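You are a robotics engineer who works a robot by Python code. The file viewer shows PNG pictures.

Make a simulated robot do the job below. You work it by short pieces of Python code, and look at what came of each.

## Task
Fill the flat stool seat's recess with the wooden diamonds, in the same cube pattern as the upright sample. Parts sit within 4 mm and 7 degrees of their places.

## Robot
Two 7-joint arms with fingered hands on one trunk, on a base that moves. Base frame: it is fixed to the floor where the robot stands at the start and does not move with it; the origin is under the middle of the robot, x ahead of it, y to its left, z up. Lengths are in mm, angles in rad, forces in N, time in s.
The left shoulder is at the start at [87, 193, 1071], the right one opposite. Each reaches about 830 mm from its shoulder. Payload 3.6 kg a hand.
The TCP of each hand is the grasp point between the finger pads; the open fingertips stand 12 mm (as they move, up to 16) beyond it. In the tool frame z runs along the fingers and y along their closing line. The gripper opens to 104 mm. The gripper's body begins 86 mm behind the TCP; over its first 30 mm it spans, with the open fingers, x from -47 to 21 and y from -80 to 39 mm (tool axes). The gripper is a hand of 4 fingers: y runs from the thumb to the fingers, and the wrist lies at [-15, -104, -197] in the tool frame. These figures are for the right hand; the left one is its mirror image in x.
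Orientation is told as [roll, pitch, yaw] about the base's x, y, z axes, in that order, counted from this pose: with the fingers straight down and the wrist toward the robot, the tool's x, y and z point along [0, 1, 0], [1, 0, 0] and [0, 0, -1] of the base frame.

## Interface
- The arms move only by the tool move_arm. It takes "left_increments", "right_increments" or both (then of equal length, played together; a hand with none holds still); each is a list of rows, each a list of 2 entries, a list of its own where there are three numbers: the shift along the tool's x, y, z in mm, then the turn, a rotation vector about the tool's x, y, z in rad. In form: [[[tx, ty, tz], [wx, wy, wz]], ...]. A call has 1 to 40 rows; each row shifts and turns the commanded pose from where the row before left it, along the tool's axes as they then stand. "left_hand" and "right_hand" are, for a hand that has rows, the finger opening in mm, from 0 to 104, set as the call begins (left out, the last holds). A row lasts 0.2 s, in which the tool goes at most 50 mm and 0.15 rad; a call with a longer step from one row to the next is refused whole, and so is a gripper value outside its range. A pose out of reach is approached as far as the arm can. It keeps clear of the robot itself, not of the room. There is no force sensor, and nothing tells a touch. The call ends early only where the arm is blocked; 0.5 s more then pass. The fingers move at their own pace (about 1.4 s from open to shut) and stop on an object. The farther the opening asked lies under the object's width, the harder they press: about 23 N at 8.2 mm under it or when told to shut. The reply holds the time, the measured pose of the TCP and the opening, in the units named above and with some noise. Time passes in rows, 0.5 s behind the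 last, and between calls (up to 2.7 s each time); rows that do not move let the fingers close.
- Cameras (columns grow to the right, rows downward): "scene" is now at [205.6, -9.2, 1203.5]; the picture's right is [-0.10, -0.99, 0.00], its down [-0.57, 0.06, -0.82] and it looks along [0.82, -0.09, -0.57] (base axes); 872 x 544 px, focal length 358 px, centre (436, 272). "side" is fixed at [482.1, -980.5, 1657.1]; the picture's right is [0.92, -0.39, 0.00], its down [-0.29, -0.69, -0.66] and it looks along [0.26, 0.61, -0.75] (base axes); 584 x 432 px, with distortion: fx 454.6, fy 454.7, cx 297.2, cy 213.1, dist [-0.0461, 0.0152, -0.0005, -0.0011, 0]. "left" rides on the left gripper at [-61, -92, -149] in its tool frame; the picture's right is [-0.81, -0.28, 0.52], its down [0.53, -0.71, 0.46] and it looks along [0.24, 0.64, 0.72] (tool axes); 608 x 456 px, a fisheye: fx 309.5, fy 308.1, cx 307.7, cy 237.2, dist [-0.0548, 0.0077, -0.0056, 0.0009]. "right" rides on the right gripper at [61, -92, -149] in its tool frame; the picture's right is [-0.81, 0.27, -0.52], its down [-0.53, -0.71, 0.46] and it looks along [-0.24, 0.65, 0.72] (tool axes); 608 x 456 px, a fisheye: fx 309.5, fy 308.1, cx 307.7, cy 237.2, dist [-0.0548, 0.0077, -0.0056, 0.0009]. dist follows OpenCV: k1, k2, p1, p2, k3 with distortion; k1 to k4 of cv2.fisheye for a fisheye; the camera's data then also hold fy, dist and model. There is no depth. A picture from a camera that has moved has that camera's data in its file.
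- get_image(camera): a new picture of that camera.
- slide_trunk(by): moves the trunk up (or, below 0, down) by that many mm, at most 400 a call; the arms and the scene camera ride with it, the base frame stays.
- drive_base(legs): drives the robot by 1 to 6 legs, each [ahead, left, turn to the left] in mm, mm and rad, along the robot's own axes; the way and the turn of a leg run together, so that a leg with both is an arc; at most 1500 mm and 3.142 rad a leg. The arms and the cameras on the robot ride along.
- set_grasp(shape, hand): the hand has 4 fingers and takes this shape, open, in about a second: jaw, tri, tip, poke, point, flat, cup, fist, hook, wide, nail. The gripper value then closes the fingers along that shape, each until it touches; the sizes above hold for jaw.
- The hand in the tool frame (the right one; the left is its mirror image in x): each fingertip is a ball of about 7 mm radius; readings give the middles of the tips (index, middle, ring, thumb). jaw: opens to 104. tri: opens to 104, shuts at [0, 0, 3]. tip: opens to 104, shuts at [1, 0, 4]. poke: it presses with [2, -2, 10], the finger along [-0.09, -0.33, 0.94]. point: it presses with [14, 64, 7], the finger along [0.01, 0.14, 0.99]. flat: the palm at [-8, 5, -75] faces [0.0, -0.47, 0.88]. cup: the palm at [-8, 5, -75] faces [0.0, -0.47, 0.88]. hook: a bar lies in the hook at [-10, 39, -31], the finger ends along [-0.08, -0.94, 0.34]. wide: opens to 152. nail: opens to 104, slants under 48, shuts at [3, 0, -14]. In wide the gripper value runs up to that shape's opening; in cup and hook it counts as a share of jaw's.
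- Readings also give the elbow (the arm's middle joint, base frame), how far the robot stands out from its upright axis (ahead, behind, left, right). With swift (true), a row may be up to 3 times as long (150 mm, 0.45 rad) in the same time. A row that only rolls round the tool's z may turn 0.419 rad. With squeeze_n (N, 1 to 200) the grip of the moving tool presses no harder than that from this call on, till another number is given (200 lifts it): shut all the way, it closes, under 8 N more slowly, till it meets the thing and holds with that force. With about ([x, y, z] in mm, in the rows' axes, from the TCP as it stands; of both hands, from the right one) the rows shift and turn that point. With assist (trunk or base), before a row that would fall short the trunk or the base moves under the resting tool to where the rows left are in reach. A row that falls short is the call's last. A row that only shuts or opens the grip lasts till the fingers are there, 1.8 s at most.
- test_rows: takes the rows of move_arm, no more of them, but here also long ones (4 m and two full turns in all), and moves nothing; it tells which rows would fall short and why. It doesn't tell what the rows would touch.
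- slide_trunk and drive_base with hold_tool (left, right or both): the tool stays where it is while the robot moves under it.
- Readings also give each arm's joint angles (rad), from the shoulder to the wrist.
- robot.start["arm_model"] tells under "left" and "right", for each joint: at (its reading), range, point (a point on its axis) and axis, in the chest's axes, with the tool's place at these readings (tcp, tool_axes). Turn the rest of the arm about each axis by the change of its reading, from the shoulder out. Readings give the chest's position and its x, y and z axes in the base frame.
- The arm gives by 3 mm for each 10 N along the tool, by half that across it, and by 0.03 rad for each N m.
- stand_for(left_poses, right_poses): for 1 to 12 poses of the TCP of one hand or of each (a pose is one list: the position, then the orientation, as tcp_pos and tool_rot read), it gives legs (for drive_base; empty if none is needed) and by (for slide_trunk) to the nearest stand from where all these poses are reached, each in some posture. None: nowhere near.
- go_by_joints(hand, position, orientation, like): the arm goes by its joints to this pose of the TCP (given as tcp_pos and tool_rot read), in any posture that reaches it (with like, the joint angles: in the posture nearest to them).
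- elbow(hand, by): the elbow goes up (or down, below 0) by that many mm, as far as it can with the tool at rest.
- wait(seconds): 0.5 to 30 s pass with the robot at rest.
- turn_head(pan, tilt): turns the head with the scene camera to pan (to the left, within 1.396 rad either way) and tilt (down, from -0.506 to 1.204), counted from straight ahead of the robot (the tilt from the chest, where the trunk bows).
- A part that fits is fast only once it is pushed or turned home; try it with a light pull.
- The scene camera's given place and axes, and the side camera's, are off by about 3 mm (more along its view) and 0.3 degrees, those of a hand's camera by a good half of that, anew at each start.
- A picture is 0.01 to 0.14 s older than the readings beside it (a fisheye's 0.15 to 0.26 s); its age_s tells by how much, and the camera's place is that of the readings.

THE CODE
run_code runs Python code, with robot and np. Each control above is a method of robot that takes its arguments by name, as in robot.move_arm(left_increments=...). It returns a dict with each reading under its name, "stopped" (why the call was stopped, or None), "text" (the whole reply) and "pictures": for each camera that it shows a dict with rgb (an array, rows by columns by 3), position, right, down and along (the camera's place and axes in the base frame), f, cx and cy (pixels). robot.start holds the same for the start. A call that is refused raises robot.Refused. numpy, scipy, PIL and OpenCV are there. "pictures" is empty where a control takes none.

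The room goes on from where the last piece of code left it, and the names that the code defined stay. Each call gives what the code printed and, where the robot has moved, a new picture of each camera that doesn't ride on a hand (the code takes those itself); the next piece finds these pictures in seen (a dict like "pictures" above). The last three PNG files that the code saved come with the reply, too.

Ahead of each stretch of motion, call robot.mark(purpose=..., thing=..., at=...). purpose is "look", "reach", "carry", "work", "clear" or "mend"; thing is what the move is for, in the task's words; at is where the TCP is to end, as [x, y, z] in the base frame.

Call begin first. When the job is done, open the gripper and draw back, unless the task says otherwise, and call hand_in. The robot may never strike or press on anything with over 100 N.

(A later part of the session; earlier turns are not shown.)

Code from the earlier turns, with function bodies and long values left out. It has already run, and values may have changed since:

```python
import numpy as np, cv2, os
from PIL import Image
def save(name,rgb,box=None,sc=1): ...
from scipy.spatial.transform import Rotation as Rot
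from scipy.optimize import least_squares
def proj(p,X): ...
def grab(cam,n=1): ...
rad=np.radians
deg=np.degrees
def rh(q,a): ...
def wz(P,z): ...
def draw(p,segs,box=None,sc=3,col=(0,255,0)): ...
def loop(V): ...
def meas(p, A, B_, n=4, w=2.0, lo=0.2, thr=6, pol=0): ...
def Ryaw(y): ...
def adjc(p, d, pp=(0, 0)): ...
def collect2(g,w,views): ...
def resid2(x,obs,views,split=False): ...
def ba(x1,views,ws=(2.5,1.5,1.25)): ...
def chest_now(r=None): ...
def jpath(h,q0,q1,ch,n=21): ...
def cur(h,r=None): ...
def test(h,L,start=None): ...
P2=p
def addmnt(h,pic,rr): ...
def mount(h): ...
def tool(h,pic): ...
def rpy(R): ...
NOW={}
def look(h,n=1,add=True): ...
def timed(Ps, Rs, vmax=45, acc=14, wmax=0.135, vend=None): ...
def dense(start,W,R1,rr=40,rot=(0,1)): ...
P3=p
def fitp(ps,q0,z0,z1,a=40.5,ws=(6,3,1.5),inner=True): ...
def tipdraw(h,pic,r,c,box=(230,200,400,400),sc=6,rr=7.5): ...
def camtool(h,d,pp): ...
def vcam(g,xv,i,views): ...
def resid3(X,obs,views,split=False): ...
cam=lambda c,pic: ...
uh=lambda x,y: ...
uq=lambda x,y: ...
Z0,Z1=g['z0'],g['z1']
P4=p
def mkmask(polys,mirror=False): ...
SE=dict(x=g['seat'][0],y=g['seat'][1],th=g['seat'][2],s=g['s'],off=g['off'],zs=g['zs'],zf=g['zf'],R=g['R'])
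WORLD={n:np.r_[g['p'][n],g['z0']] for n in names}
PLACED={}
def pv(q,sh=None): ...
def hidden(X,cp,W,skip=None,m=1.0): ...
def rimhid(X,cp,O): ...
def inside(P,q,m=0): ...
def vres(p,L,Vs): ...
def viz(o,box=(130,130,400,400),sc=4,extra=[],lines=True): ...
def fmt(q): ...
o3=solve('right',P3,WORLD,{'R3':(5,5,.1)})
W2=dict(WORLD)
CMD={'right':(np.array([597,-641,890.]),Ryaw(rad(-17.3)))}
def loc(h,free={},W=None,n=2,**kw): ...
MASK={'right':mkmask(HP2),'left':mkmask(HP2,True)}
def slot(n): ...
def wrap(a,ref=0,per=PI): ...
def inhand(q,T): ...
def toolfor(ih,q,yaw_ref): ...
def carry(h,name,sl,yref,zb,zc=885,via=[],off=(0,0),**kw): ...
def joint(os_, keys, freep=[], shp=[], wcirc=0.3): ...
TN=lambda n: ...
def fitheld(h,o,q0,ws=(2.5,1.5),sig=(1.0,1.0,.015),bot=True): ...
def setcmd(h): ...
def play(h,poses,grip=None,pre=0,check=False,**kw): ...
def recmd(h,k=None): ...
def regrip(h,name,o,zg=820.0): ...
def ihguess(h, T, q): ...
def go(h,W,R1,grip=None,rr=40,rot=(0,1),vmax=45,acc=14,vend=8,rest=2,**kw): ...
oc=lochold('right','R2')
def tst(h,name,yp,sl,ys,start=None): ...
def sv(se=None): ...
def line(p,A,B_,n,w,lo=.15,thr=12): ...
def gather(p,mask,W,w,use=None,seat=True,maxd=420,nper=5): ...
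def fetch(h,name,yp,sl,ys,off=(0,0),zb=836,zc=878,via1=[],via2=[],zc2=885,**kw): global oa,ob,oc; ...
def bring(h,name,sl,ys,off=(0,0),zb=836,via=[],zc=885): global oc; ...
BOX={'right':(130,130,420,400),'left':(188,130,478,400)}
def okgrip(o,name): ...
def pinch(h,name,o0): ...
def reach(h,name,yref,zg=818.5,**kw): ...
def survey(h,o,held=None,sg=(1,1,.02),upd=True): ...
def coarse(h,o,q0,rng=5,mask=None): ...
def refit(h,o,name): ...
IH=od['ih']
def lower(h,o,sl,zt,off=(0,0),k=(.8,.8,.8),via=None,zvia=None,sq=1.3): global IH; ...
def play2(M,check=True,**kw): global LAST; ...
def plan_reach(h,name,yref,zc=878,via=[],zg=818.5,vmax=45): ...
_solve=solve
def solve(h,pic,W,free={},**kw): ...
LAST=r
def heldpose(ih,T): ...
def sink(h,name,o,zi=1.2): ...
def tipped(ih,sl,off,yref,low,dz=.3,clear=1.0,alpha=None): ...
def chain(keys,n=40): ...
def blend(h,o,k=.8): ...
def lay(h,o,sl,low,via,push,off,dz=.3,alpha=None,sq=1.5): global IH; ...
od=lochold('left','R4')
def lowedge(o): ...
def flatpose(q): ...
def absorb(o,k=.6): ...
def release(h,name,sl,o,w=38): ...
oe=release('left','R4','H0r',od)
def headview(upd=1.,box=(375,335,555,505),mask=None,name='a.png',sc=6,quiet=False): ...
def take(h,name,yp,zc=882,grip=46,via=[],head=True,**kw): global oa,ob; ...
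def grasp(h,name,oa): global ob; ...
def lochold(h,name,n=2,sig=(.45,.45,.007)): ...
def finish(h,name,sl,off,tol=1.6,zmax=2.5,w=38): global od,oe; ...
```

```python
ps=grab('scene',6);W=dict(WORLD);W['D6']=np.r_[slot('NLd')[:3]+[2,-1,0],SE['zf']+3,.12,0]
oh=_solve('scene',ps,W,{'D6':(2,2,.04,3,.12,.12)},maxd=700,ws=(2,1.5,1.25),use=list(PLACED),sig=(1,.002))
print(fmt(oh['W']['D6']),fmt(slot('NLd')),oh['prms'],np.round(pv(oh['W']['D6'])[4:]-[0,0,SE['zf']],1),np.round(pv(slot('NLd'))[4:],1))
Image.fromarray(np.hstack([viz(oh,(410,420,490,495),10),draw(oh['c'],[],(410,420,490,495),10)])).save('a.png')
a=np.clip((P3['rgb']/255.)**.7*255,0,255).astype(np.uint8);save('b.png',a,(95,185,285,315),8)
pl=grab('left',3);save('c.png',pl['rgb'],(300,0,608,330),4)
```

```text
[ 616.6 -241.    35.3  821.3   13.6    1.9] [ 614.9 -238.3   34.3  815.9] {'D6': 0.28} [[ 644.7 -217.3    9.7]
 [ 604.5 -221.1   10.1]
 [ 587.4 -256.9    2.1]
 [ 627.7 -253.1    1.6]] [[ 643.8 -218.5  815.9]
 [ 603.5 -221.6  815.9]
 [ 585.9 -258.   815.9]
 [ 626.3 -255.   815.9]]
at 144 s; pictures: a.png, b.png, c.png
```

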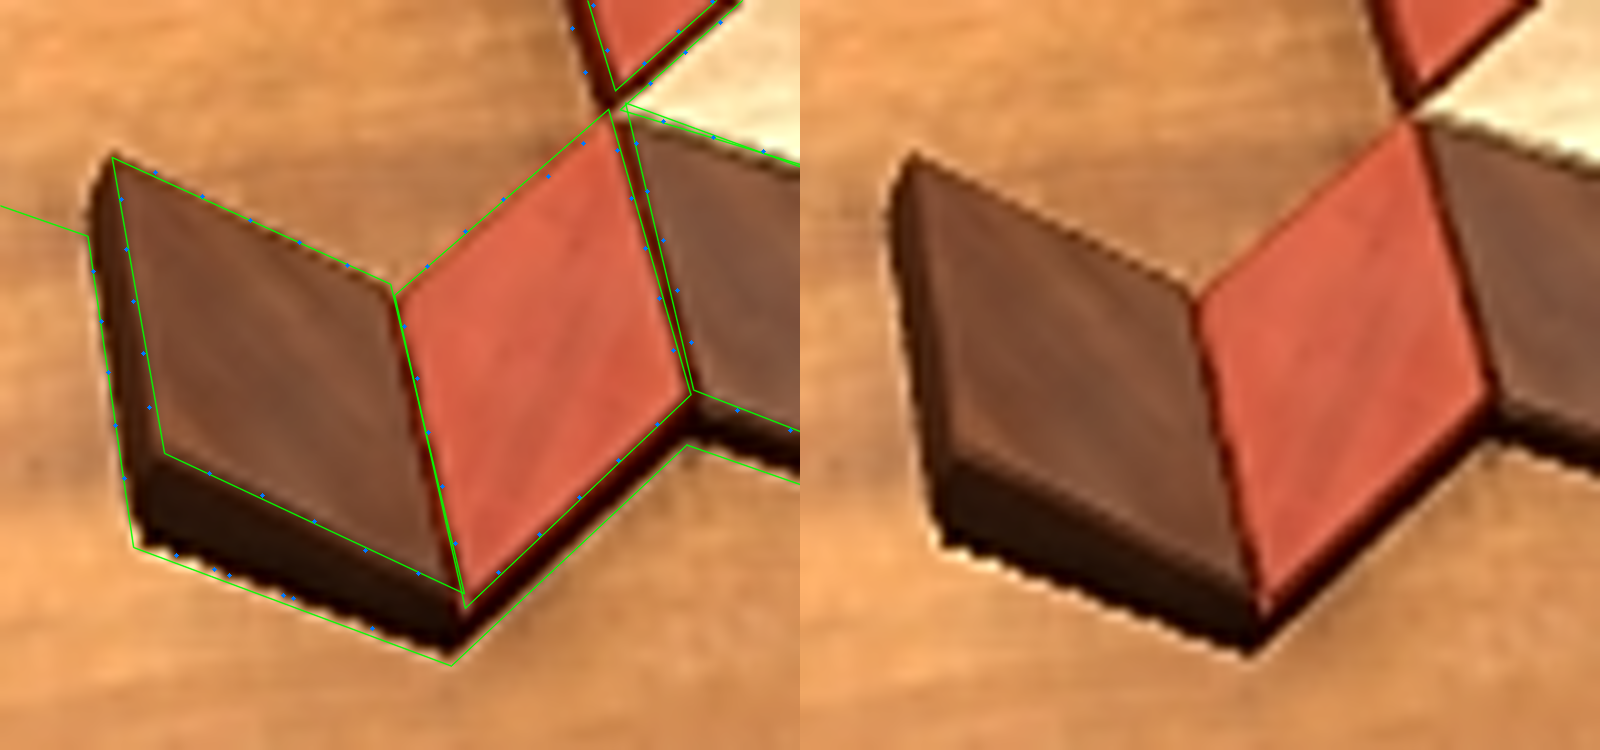

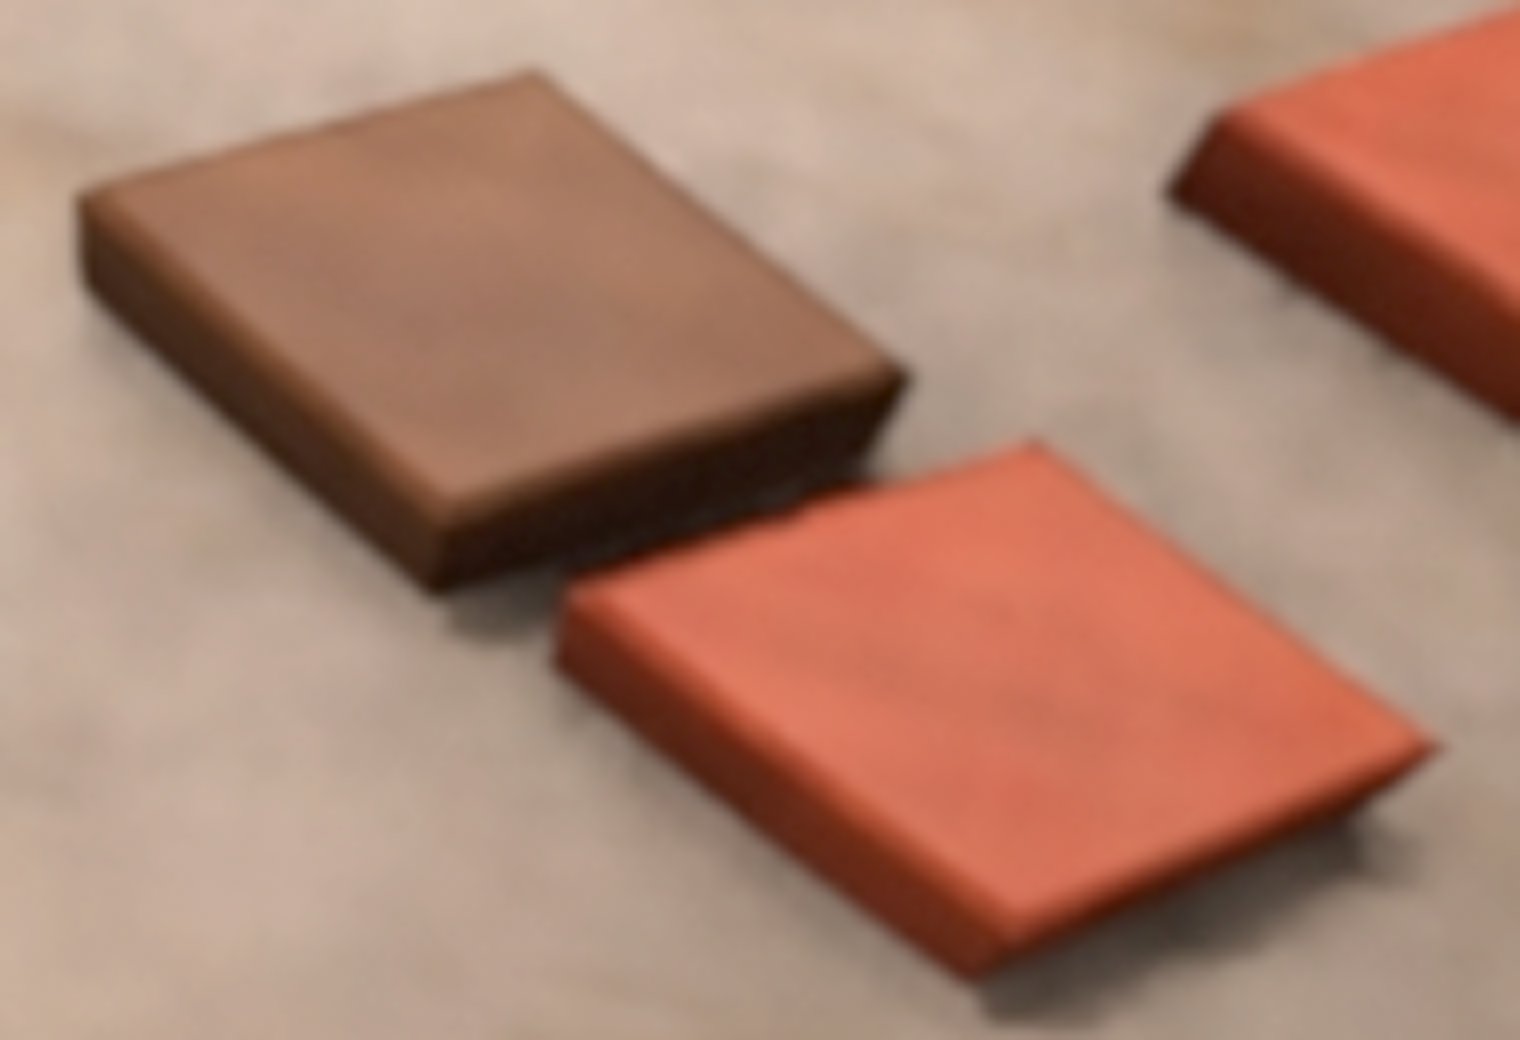

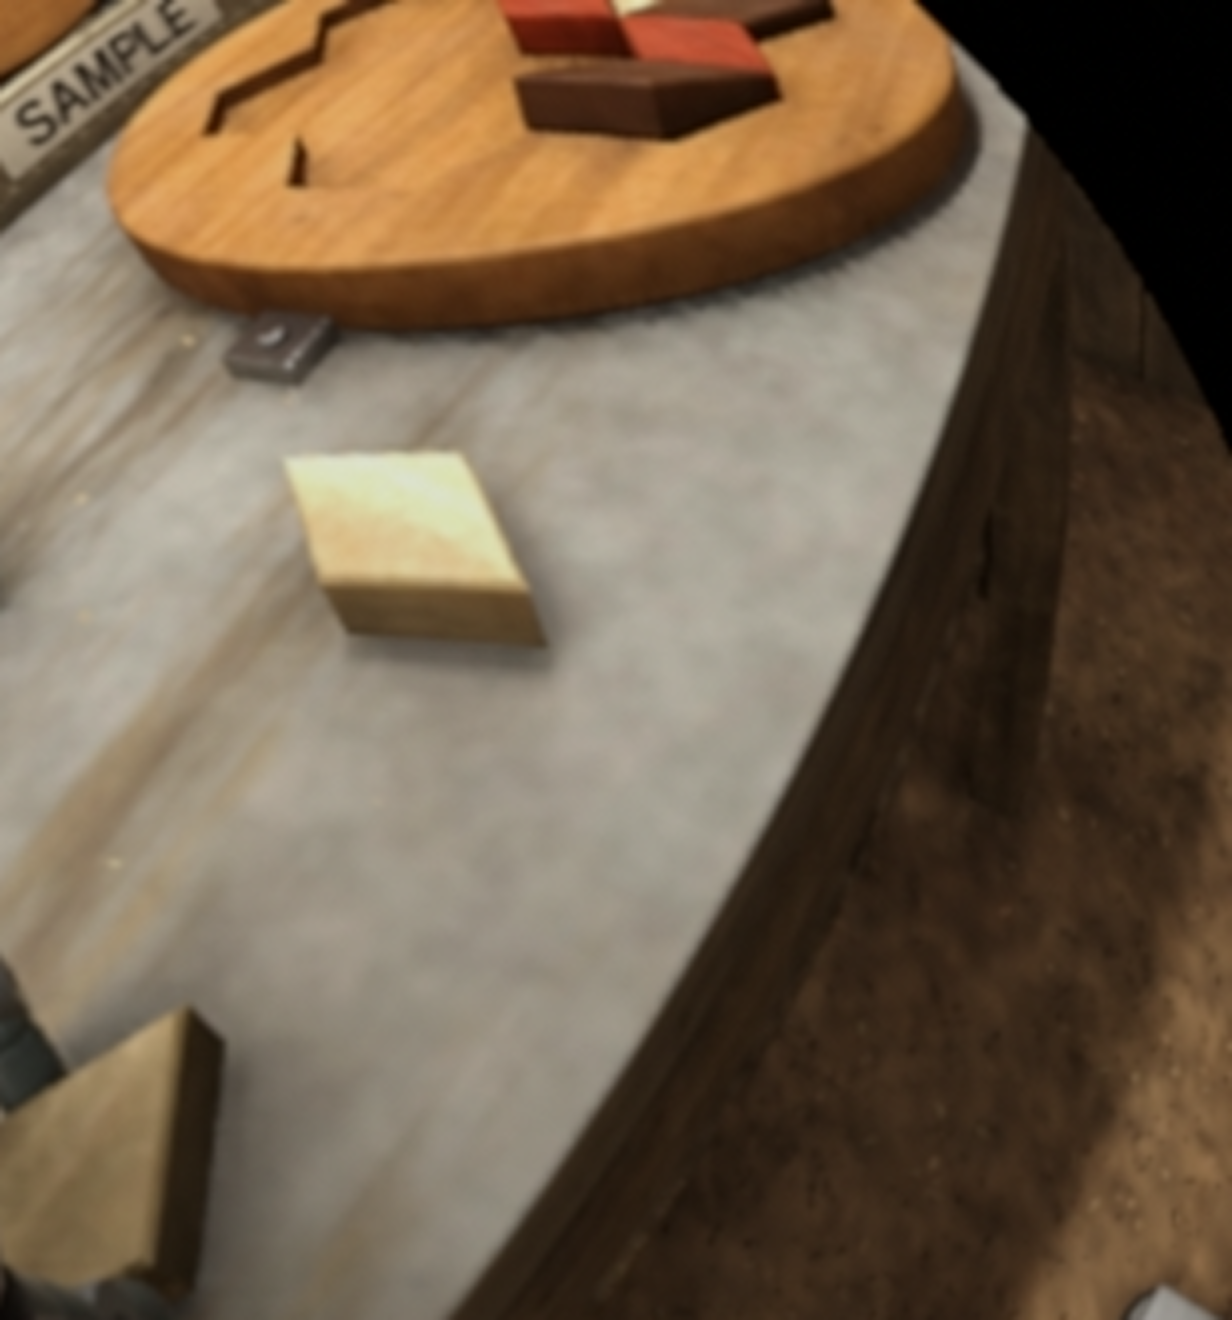

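```python
from scipy.spatial import ConvexHull
def bv(q,a,t,c):
    A=rh(q,a);T_=rh(q,a-2*c/.8660);V=np.r_[wz(T_,q[3]+t),wz(A,q[3]+t-c),wz(A,q[3])]
    if len(q)>4:
        c0=np.array([q[0],q[1],q[3]+t]);V=Rot.from_rotvec([q[4],q[5],0]).apply(V-c0)+c0
    return V
def hull_edges(p,V):
    Y=(V-p['position']);d=Y.mean(0);d/=np.linalg.norm(d);e1=np.cross(d,[0,0,1]);e1/=np.linalg.norm(e1);e2=np.cross(d,e1)
    uv=np.c_[Y@e1,Y@e2]/(Y@d)[:,None];h=ConvexHull(uv).vertices;return [(h[i],h[(i+1)%len(h)]) for i in range(len(h))]
def sizefit(items,c,a0=41.3,t0=16.3):
    qs=[np.array(o['W'][n][:4]) for o,n in items];x=np.r_[a0,t0,0,np.concatenate([q[:3] for q in qs])]
    for w in(2,1.25):
        L=[]
        for k,(o,n) in enumerate(items):
            V=bv(np.r_[x[3+3*k:6+3*k],Z0+x[2]],x[0],x[1],c);l=[]
            for i,j in hull_edges(o['c'],V):
                ln=np.linalg.norm(np.diff(proj(o['c'],V[[i,j]]),axis=0))
                if ln<7:continue
                for m in meas(o['c'],V[i],V[j],int(ln/6)+1,w,min(.35,3/ln),8):
                    u_,v_=np.round(m[1]).astype(int)
                    if MASK['right'][v_,u_] and not hidden(V[i]+(V[j]-V[i])*m[0],o['c']['position'],o['W'],n,m=3):l.append(('p',i,j,m[0],m[1],m[2],1.))
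            L.append(l)
        f=lambda x:np.r_[np.concatenate([vres(o['c'],L[k],{'p':bv(np.r_[x[3+3*k:6+3*k],Z0+x[2]],x[0],x[1],c)}) for k,(o,n) in enumerate(items)]),x[2]/.1]
        s=least_squares(f,x,loss='soft_l1');x=s.x
    return x,np.std(s.fun)*.6,len(s.fun)
oP2=_solve('right',P2,W2);oP3=o3;oP4=_solve('right',P4,{**W2,'R3':np.r_[606.4,-593.1,rad(97.3),Z0]})
items=[(oP2,'R3'),(oP2,'R2'),(oP2,'D5'),(oP2,'D4'),(oP2,'R1'),(oP3,'R3'),(oP3,'R2'),(oP3,'D4'),(oP3,'R1'),(oP4,'D5'),(oP4,'D4'),(oP4,'R1')]
for c in(.01,1,1.5,2,2.5):
    x_,e,n=sizefit(items,c);print(c,np.round(x_[:3],2),round(e,3),n)
x_,e,n=sizefit(items,1.5);k=5;V=bv(np.r_[x_[3+3*k:6+3*k],Z0],x_[0],x_[1],1.5);k=6;V2=bv(np.r_[x_[3+3*k:6+3*k],Z0],x_[0],x_[1],1.5)
segs=[]
for v in(V,V2):segs+=loop(v[:4])+loop(v[4:8])+loop(v[8:])
Image.fromarray(draw(oP3['c'],segs,(155,175,335,315),8)).save('a.png')
```

```text
0.01 [41.29 15.58  0.01] 0.189 412
1 [41.33 16.43  0.01] 0.187 411
1.5 [41.35 16.85  0.  ] 0.187 408
2 [41.38 17.27  0.  ] 0.198 408
2.5 [41.42 17.67  0.  ] 0.196 406
at 144 s; pictures: a.png
```

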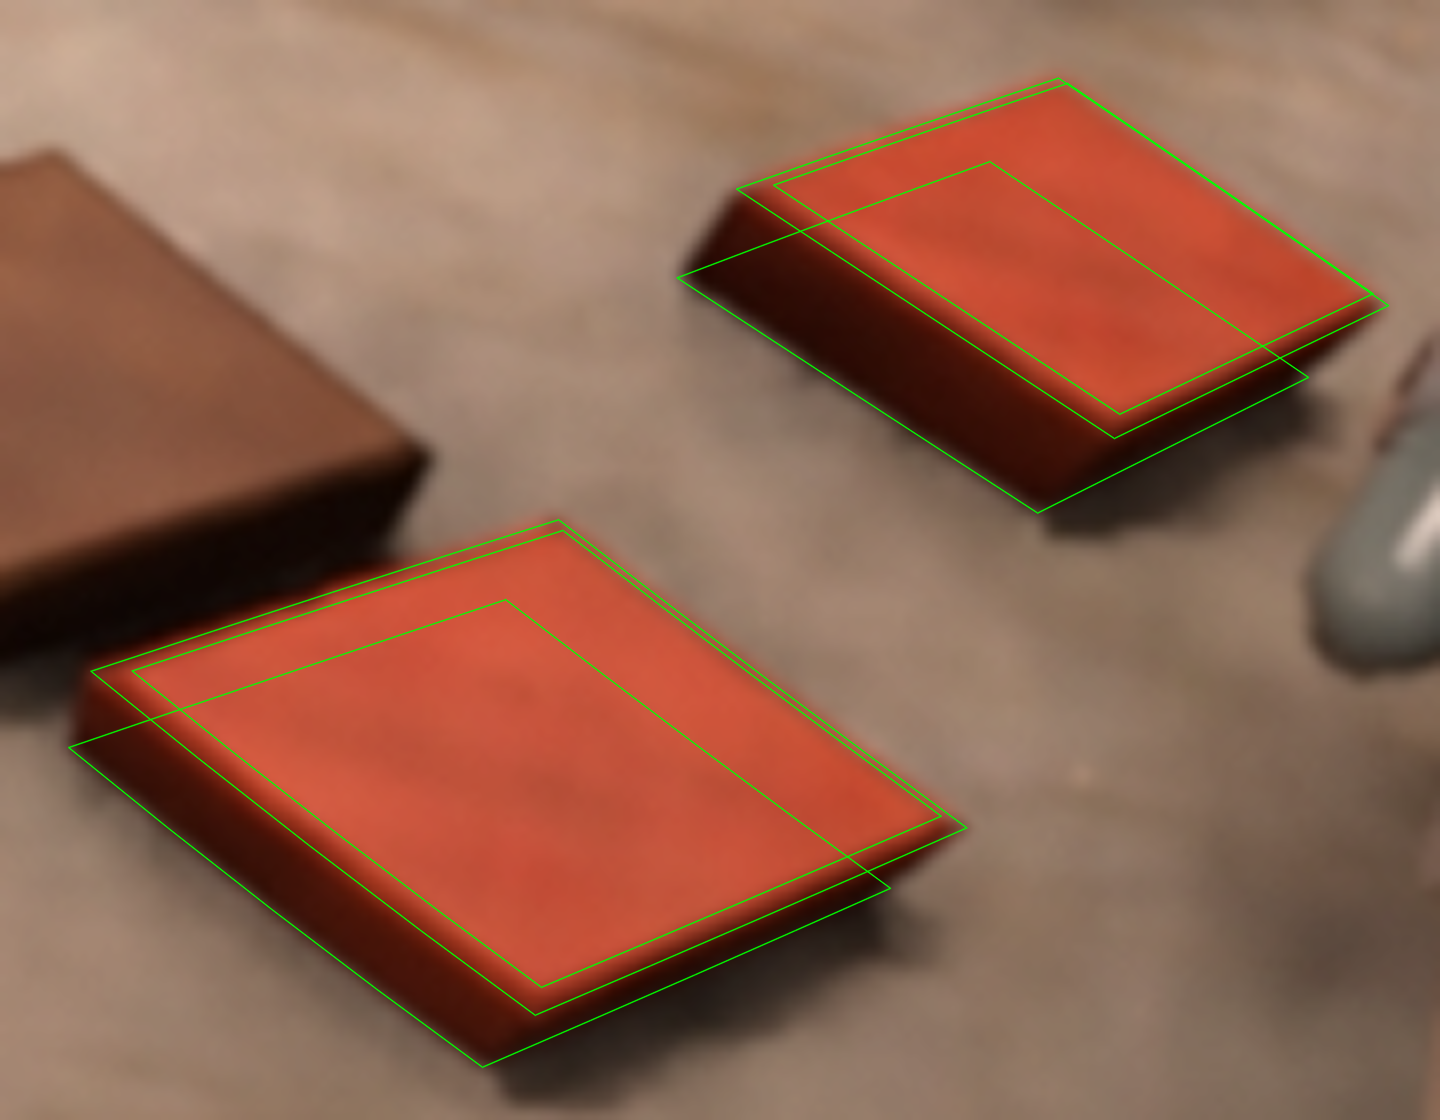

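```python
import inspect
names=[k for k,v in list(globals().items()) if inspect.isfunction(v)]
ps=grab('scene',4)
Image.fromarray(draw(ps,[],(375,335,555,505),6)).save('a.png')
Image.fromarray(cv2.resize(ps['rgb'],None,fx=1.5,fy=1.5,interpolation=cv2.INTER_CUBIC)).save('b.png')
p2=grab('side',2)
Image.fromarray(cv2.resize(p2['rgb'],None,fx=2,fy=2,interpolation=cv2.INTER_CUBIC)).save('c.png')
print(LAST['text'])
print(CMD,NOW)
```

```text
time_s: 143.6
left_tcp_pos: [557.0, 50.8, 820.3]
left_tool_rot: [0.0, -0.004, -0.367]
left_width: 32.8
left_shape: tip
left_fingertips: [[-0.1, 23.1, 4.0], [8.1, -2.2, -52.4], [25.4, -6.5, -60.1], [0.1, -24.2, 3.6]]
left_joint angles: [0.918, 1.517, -1.045, 2.374, 0.531, -0.7, 0.899]
left_elbow: [290.1, 298.8, 1134.4]
right_tcp_pos: [915.1, -464.7, 820.4]
right_tool_rot: [-0.002, -0.006, -0.47]
right_width: 47.7
right_shape: tip
right_fingertips: [[0.4, 29.8, 2.7], [-8.5, -4.0, -47.8], [-25.4, -7.3, -55.9], [-0.7, -31.2, 3.7]]
right_joint angles: [1.82, 0.426, -1.63, 0.766, 0.937, -0.916, 1.096]
right_elbow: [542.7, -500.3, 1096.0]
left joints allow a turn about the tool's z of: [0.175, -1.92]
trunk travel left (down, up): [-401.0, 135.0]
robot x, y, heading: [190.6, -202.8, 0.0]
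stands out: [781.0, 260.0, 570.0, 366.0]
chest position: [239.9, -202.9, 1178.3]
chest axes: [[0.8809, -0.0013, -0.4733], [0.0015, 1.0, 0.0], [0.4733, -0.0007, 0.8809]]
head pan, tilt: [-0.105, 0.607]
{'right': (array([ 915.77618415, -463.53452708,  818.63547552]), array([[ 0.45129675,  0.89237389,  0.00030029],
       [ 0.89237386, -0.45129654, -0.00057235],
       [-0.00037523,  0.00052628, -0.99999979]])), 'left': (array([556.93536299,  52.93787718, 818.16172744]), array([[ 0.36016611,  0.93288811,  0.00038032],
       [ 0.93288818, -0.36016613, -0.00002071],
       [ 0.00011765,  0.00036225, -0.99999993]]))} {'right': (array([ 914.89140508, -464.33392477,  818.63683028]), array([[ 0.4521205 ,  0.89195297,  0.00263693],
       [ 0.89195627, -0.45211478, -0.0024989 ],
       [-0.00103671,  0.00348183, -0.9999934 ]])), 'left': (array([556.93536299,  52.93787718, 818.16172744]), array([[ 0.36016611,  0.93288811,  0.00038032],
       [ 0.93288818, -0.36016613, -0.00002071],
       [ 0.00011765,  0.00036225, -0.99999993]]))}
at 144 s; pictures: a.png, b.png, c.png
```

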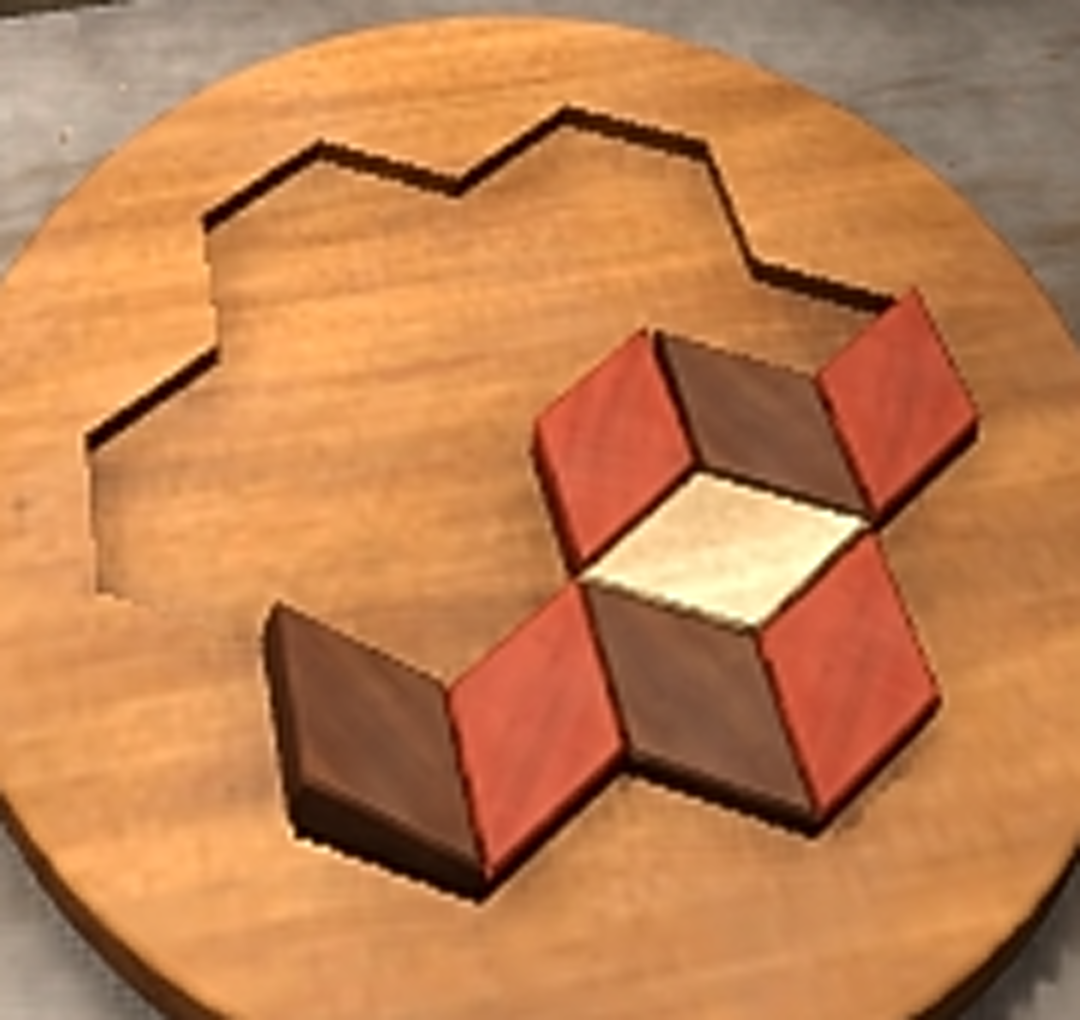

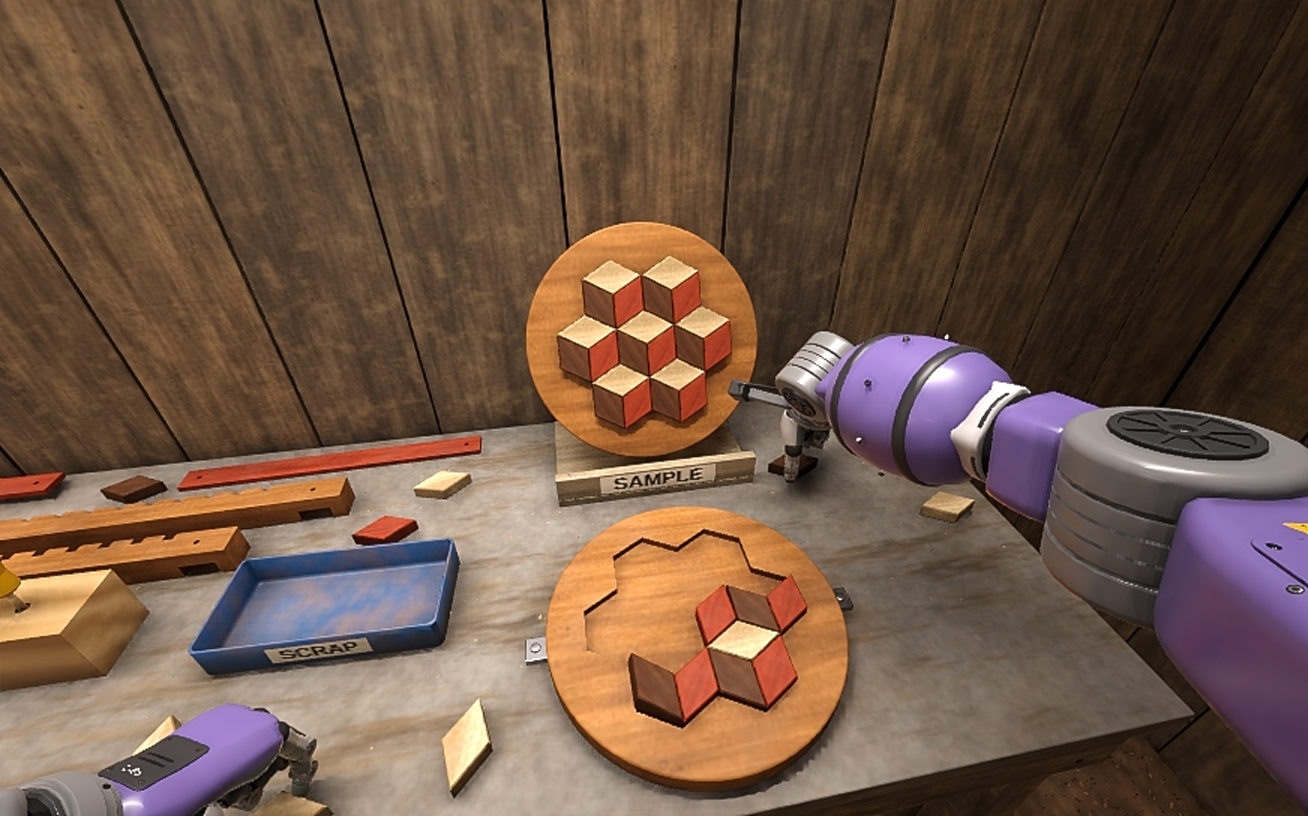

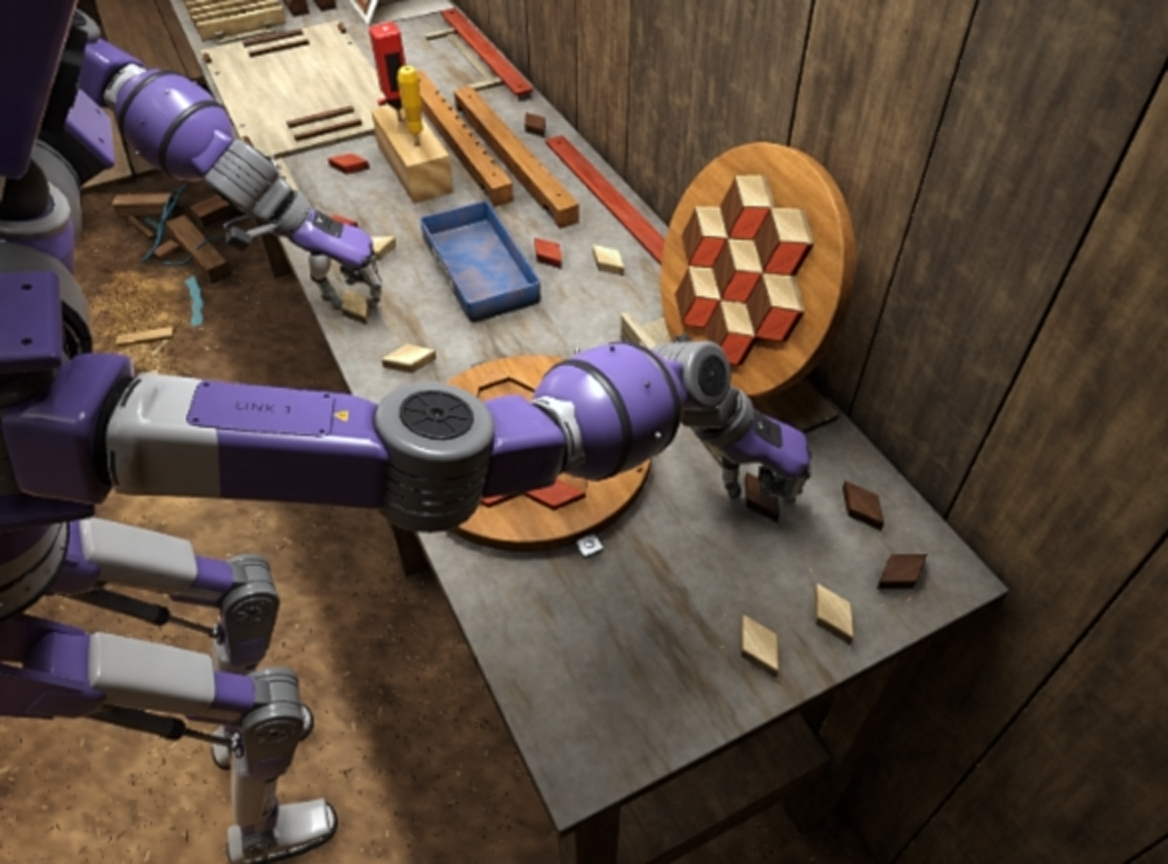

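```python
h='left';th=SE['th'];eU=np.array([-np.sin(th),np.cos(th)]);eX=np.array([np.cos(th),np.sin(th)])
WORLD['D6']=np.array([616.6,-241.0,rad(35.3),836.3-16.45,.237*np.cos(th),.237*np.sin(th)])
sD=slot('NLd');face=sD[:2]+eU*18.7+eX*10.5
print(sD,face,slot('NLl'))
q=slot('NLl').copy();q[:2]=face+eU*(35.8+5);q[3]=827.
P,y=toolfor(IH,q,rad(-26));print(P,deg(y))
robot.mark(purpose='mend',thing='dark wooden diamond',at=[round(float(v),1) for v in P-np.r_[eU*7,1]])
P0_=NOW[h][0];WORLD.pop('L5',None)
r=go(h,[(P0_[0],P0_[1],872),(P[0],P[1],872),P],y,rr=35,rot=(.08,.9),check=True,vend=6)
print(r['left_elbow'],r['left_joint angles'])
oc=lochold(h,'L5');recmd(h)
print(fmt(oc['W']['D6']))
Image.fromarray(viz(oc,(188,130,528,420),3.2)).save('b.png')
Image.fromarray(viz(oc,(188,130,528,420),3.2,lines=False)).save('c.png')
```

```text
[ 614.86321447 -238.26618223    0.59859878  815.9       ] [ 623.93251153 -218.8319894 ] [ 647.66078398 -254.05257222    1.64579633  815.9       ]
[ 621.52835622 -180.04310514  844.57546167] -26.510664419439692
[449.8, 150.8, 978.3] [1.239, 0.62, -1.136, 2.201, 0.48, -1.422, 0.862]
left tcp [ 623.1 -179.7  842.7] rpy [ -0.14   0.   -26.18] vs aim [ 1.5  0.4 -1.8] [-0.14  0.    0.33] d [-0.5 -0.3 -2. ] rms 0.33 326
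   held [ 622.2 -177.7   94.4  825.1   -0.1    0.3] slip [-0.2  0.1 -0.2] 37 0.34 w 34.4 [-0.7, 23.3, 4.1] [0.1, -24.2, 3.6]
[ 617.  -241.4   35.9  819.8   13.5    1. ]
at 147 s; pictures: scene, side, b.png, c.png
```

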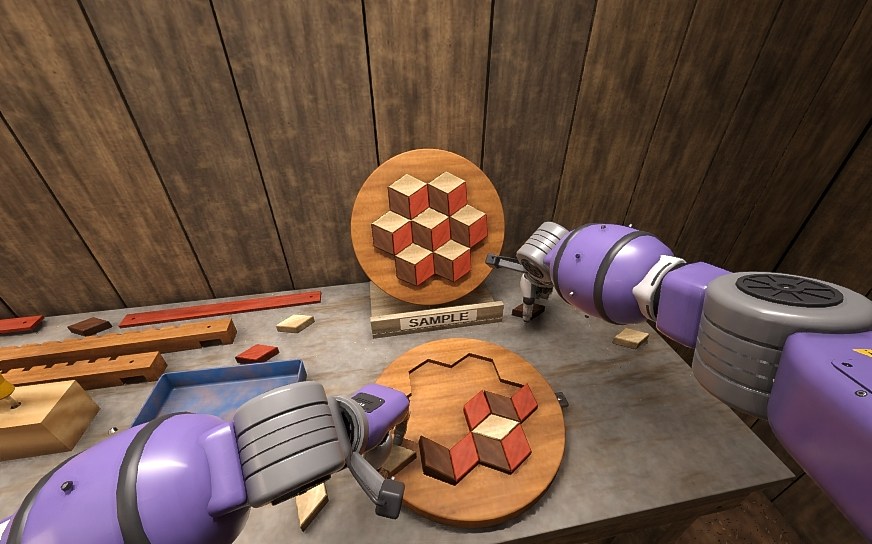

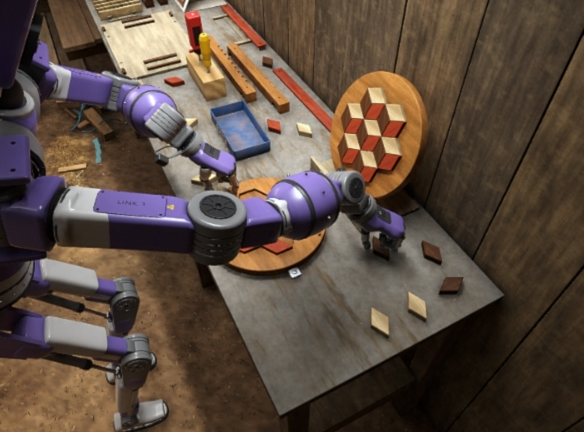

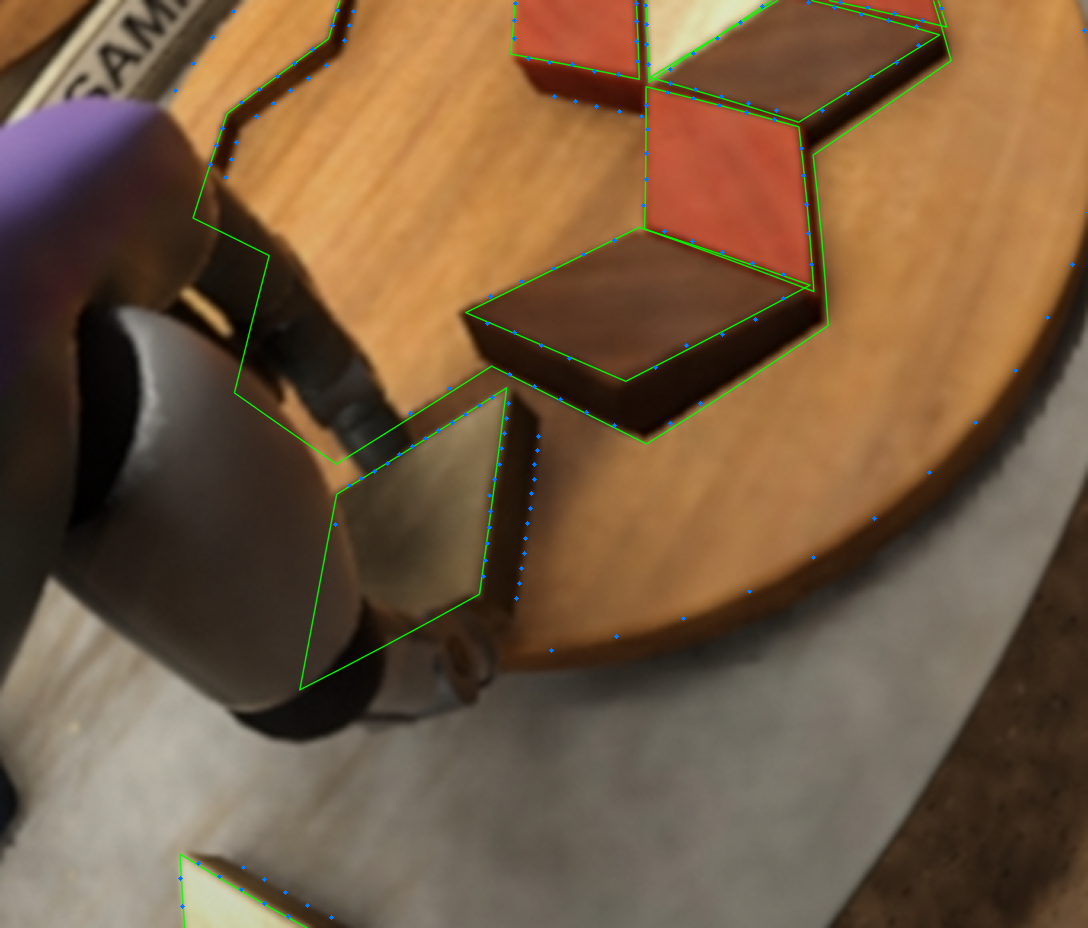

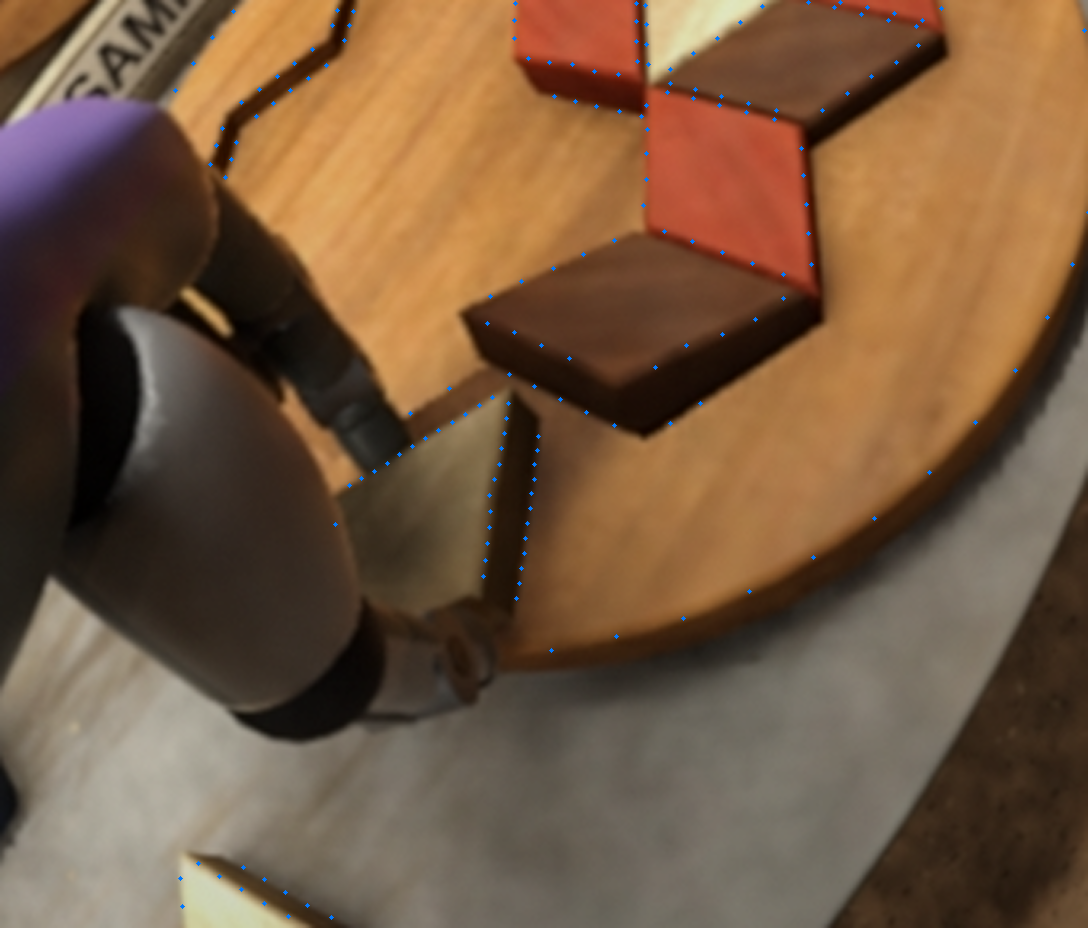

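```python
P,R=NOW[h]
r=go(h,[P-np.r_[eU*8.0,-.2]],rpy(R),vmax=3,acc=2,vend=1,rest=2)
od=lochold(h,'L5')
o2=loc(h,{'D6':(2,2,.03,3,.15,.1)},{k:v for k,v in WORLD.items()},n=2,ws=(5,2.5,1.5))
print(fmt(o2['W']['D6']),{PLACED[n]:np.round(o2['W'][n][:2]-slot(PLACED[n])[:2],1).tolist() for n in PLACED})
Image.fromarray(viz(o2,(228,130,508,370),3.8,lines=False)).save('b.png')
Image.fromarray(viz(o2,(228,130,508,370),3.8)).save('c.png')
ps=grab('scene',3);Image.fromarray(draw(ps,[],(375,335,555,505),6)).save('a.png')
```

```text
left tcp [ 623.2 -188.3  843.8] rpy [ -0.23  -0.01 -26.17] vs aim [-0.5 -0.6  0.9] [-0.09 -0.01  0.  ] d [ 0.1 -0.6 -0.6] rms 0.36 304
   held [ 622.3 -186.1   94.3  826.2   -0.2    0.3] slip [-0.2  0.3 -0.3] 37 0.4 w 34.4 [-0.1, 22.5, 4.2] [0.1, -24.2, 3.6]
left tcp [ 623.1 -188.2  843.8] rpy [ -0.24  -0.03 -26.17] vs aim [-0.1  0.  -0. ] [-0.01 -0.02 -0.  ] vs cmd [ 0.8 -0.2 -0.8] d [ 0.1 -0.5 -0.6] rms 0.28 273 {'D6': 20, 'seat': 107} {'D6': 0.27}
[ 615.4 -241.    34.4  819.3    4.6    1.3] {'NRr': [-0.4, -1.7], 'NRd': [1.0, -1.5], 'NLr': [1.2, -1.3], 'NRl': [0.5, -0.8], 'Rd': [0.4, -1.4], 'Rr': [1.7, -1.5], 'H0r': [1.7, -0.4], 'NLd': [0.5, -2.7]}
at 148 s; pictures: scene, side, b.png, c.png, a.png
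```

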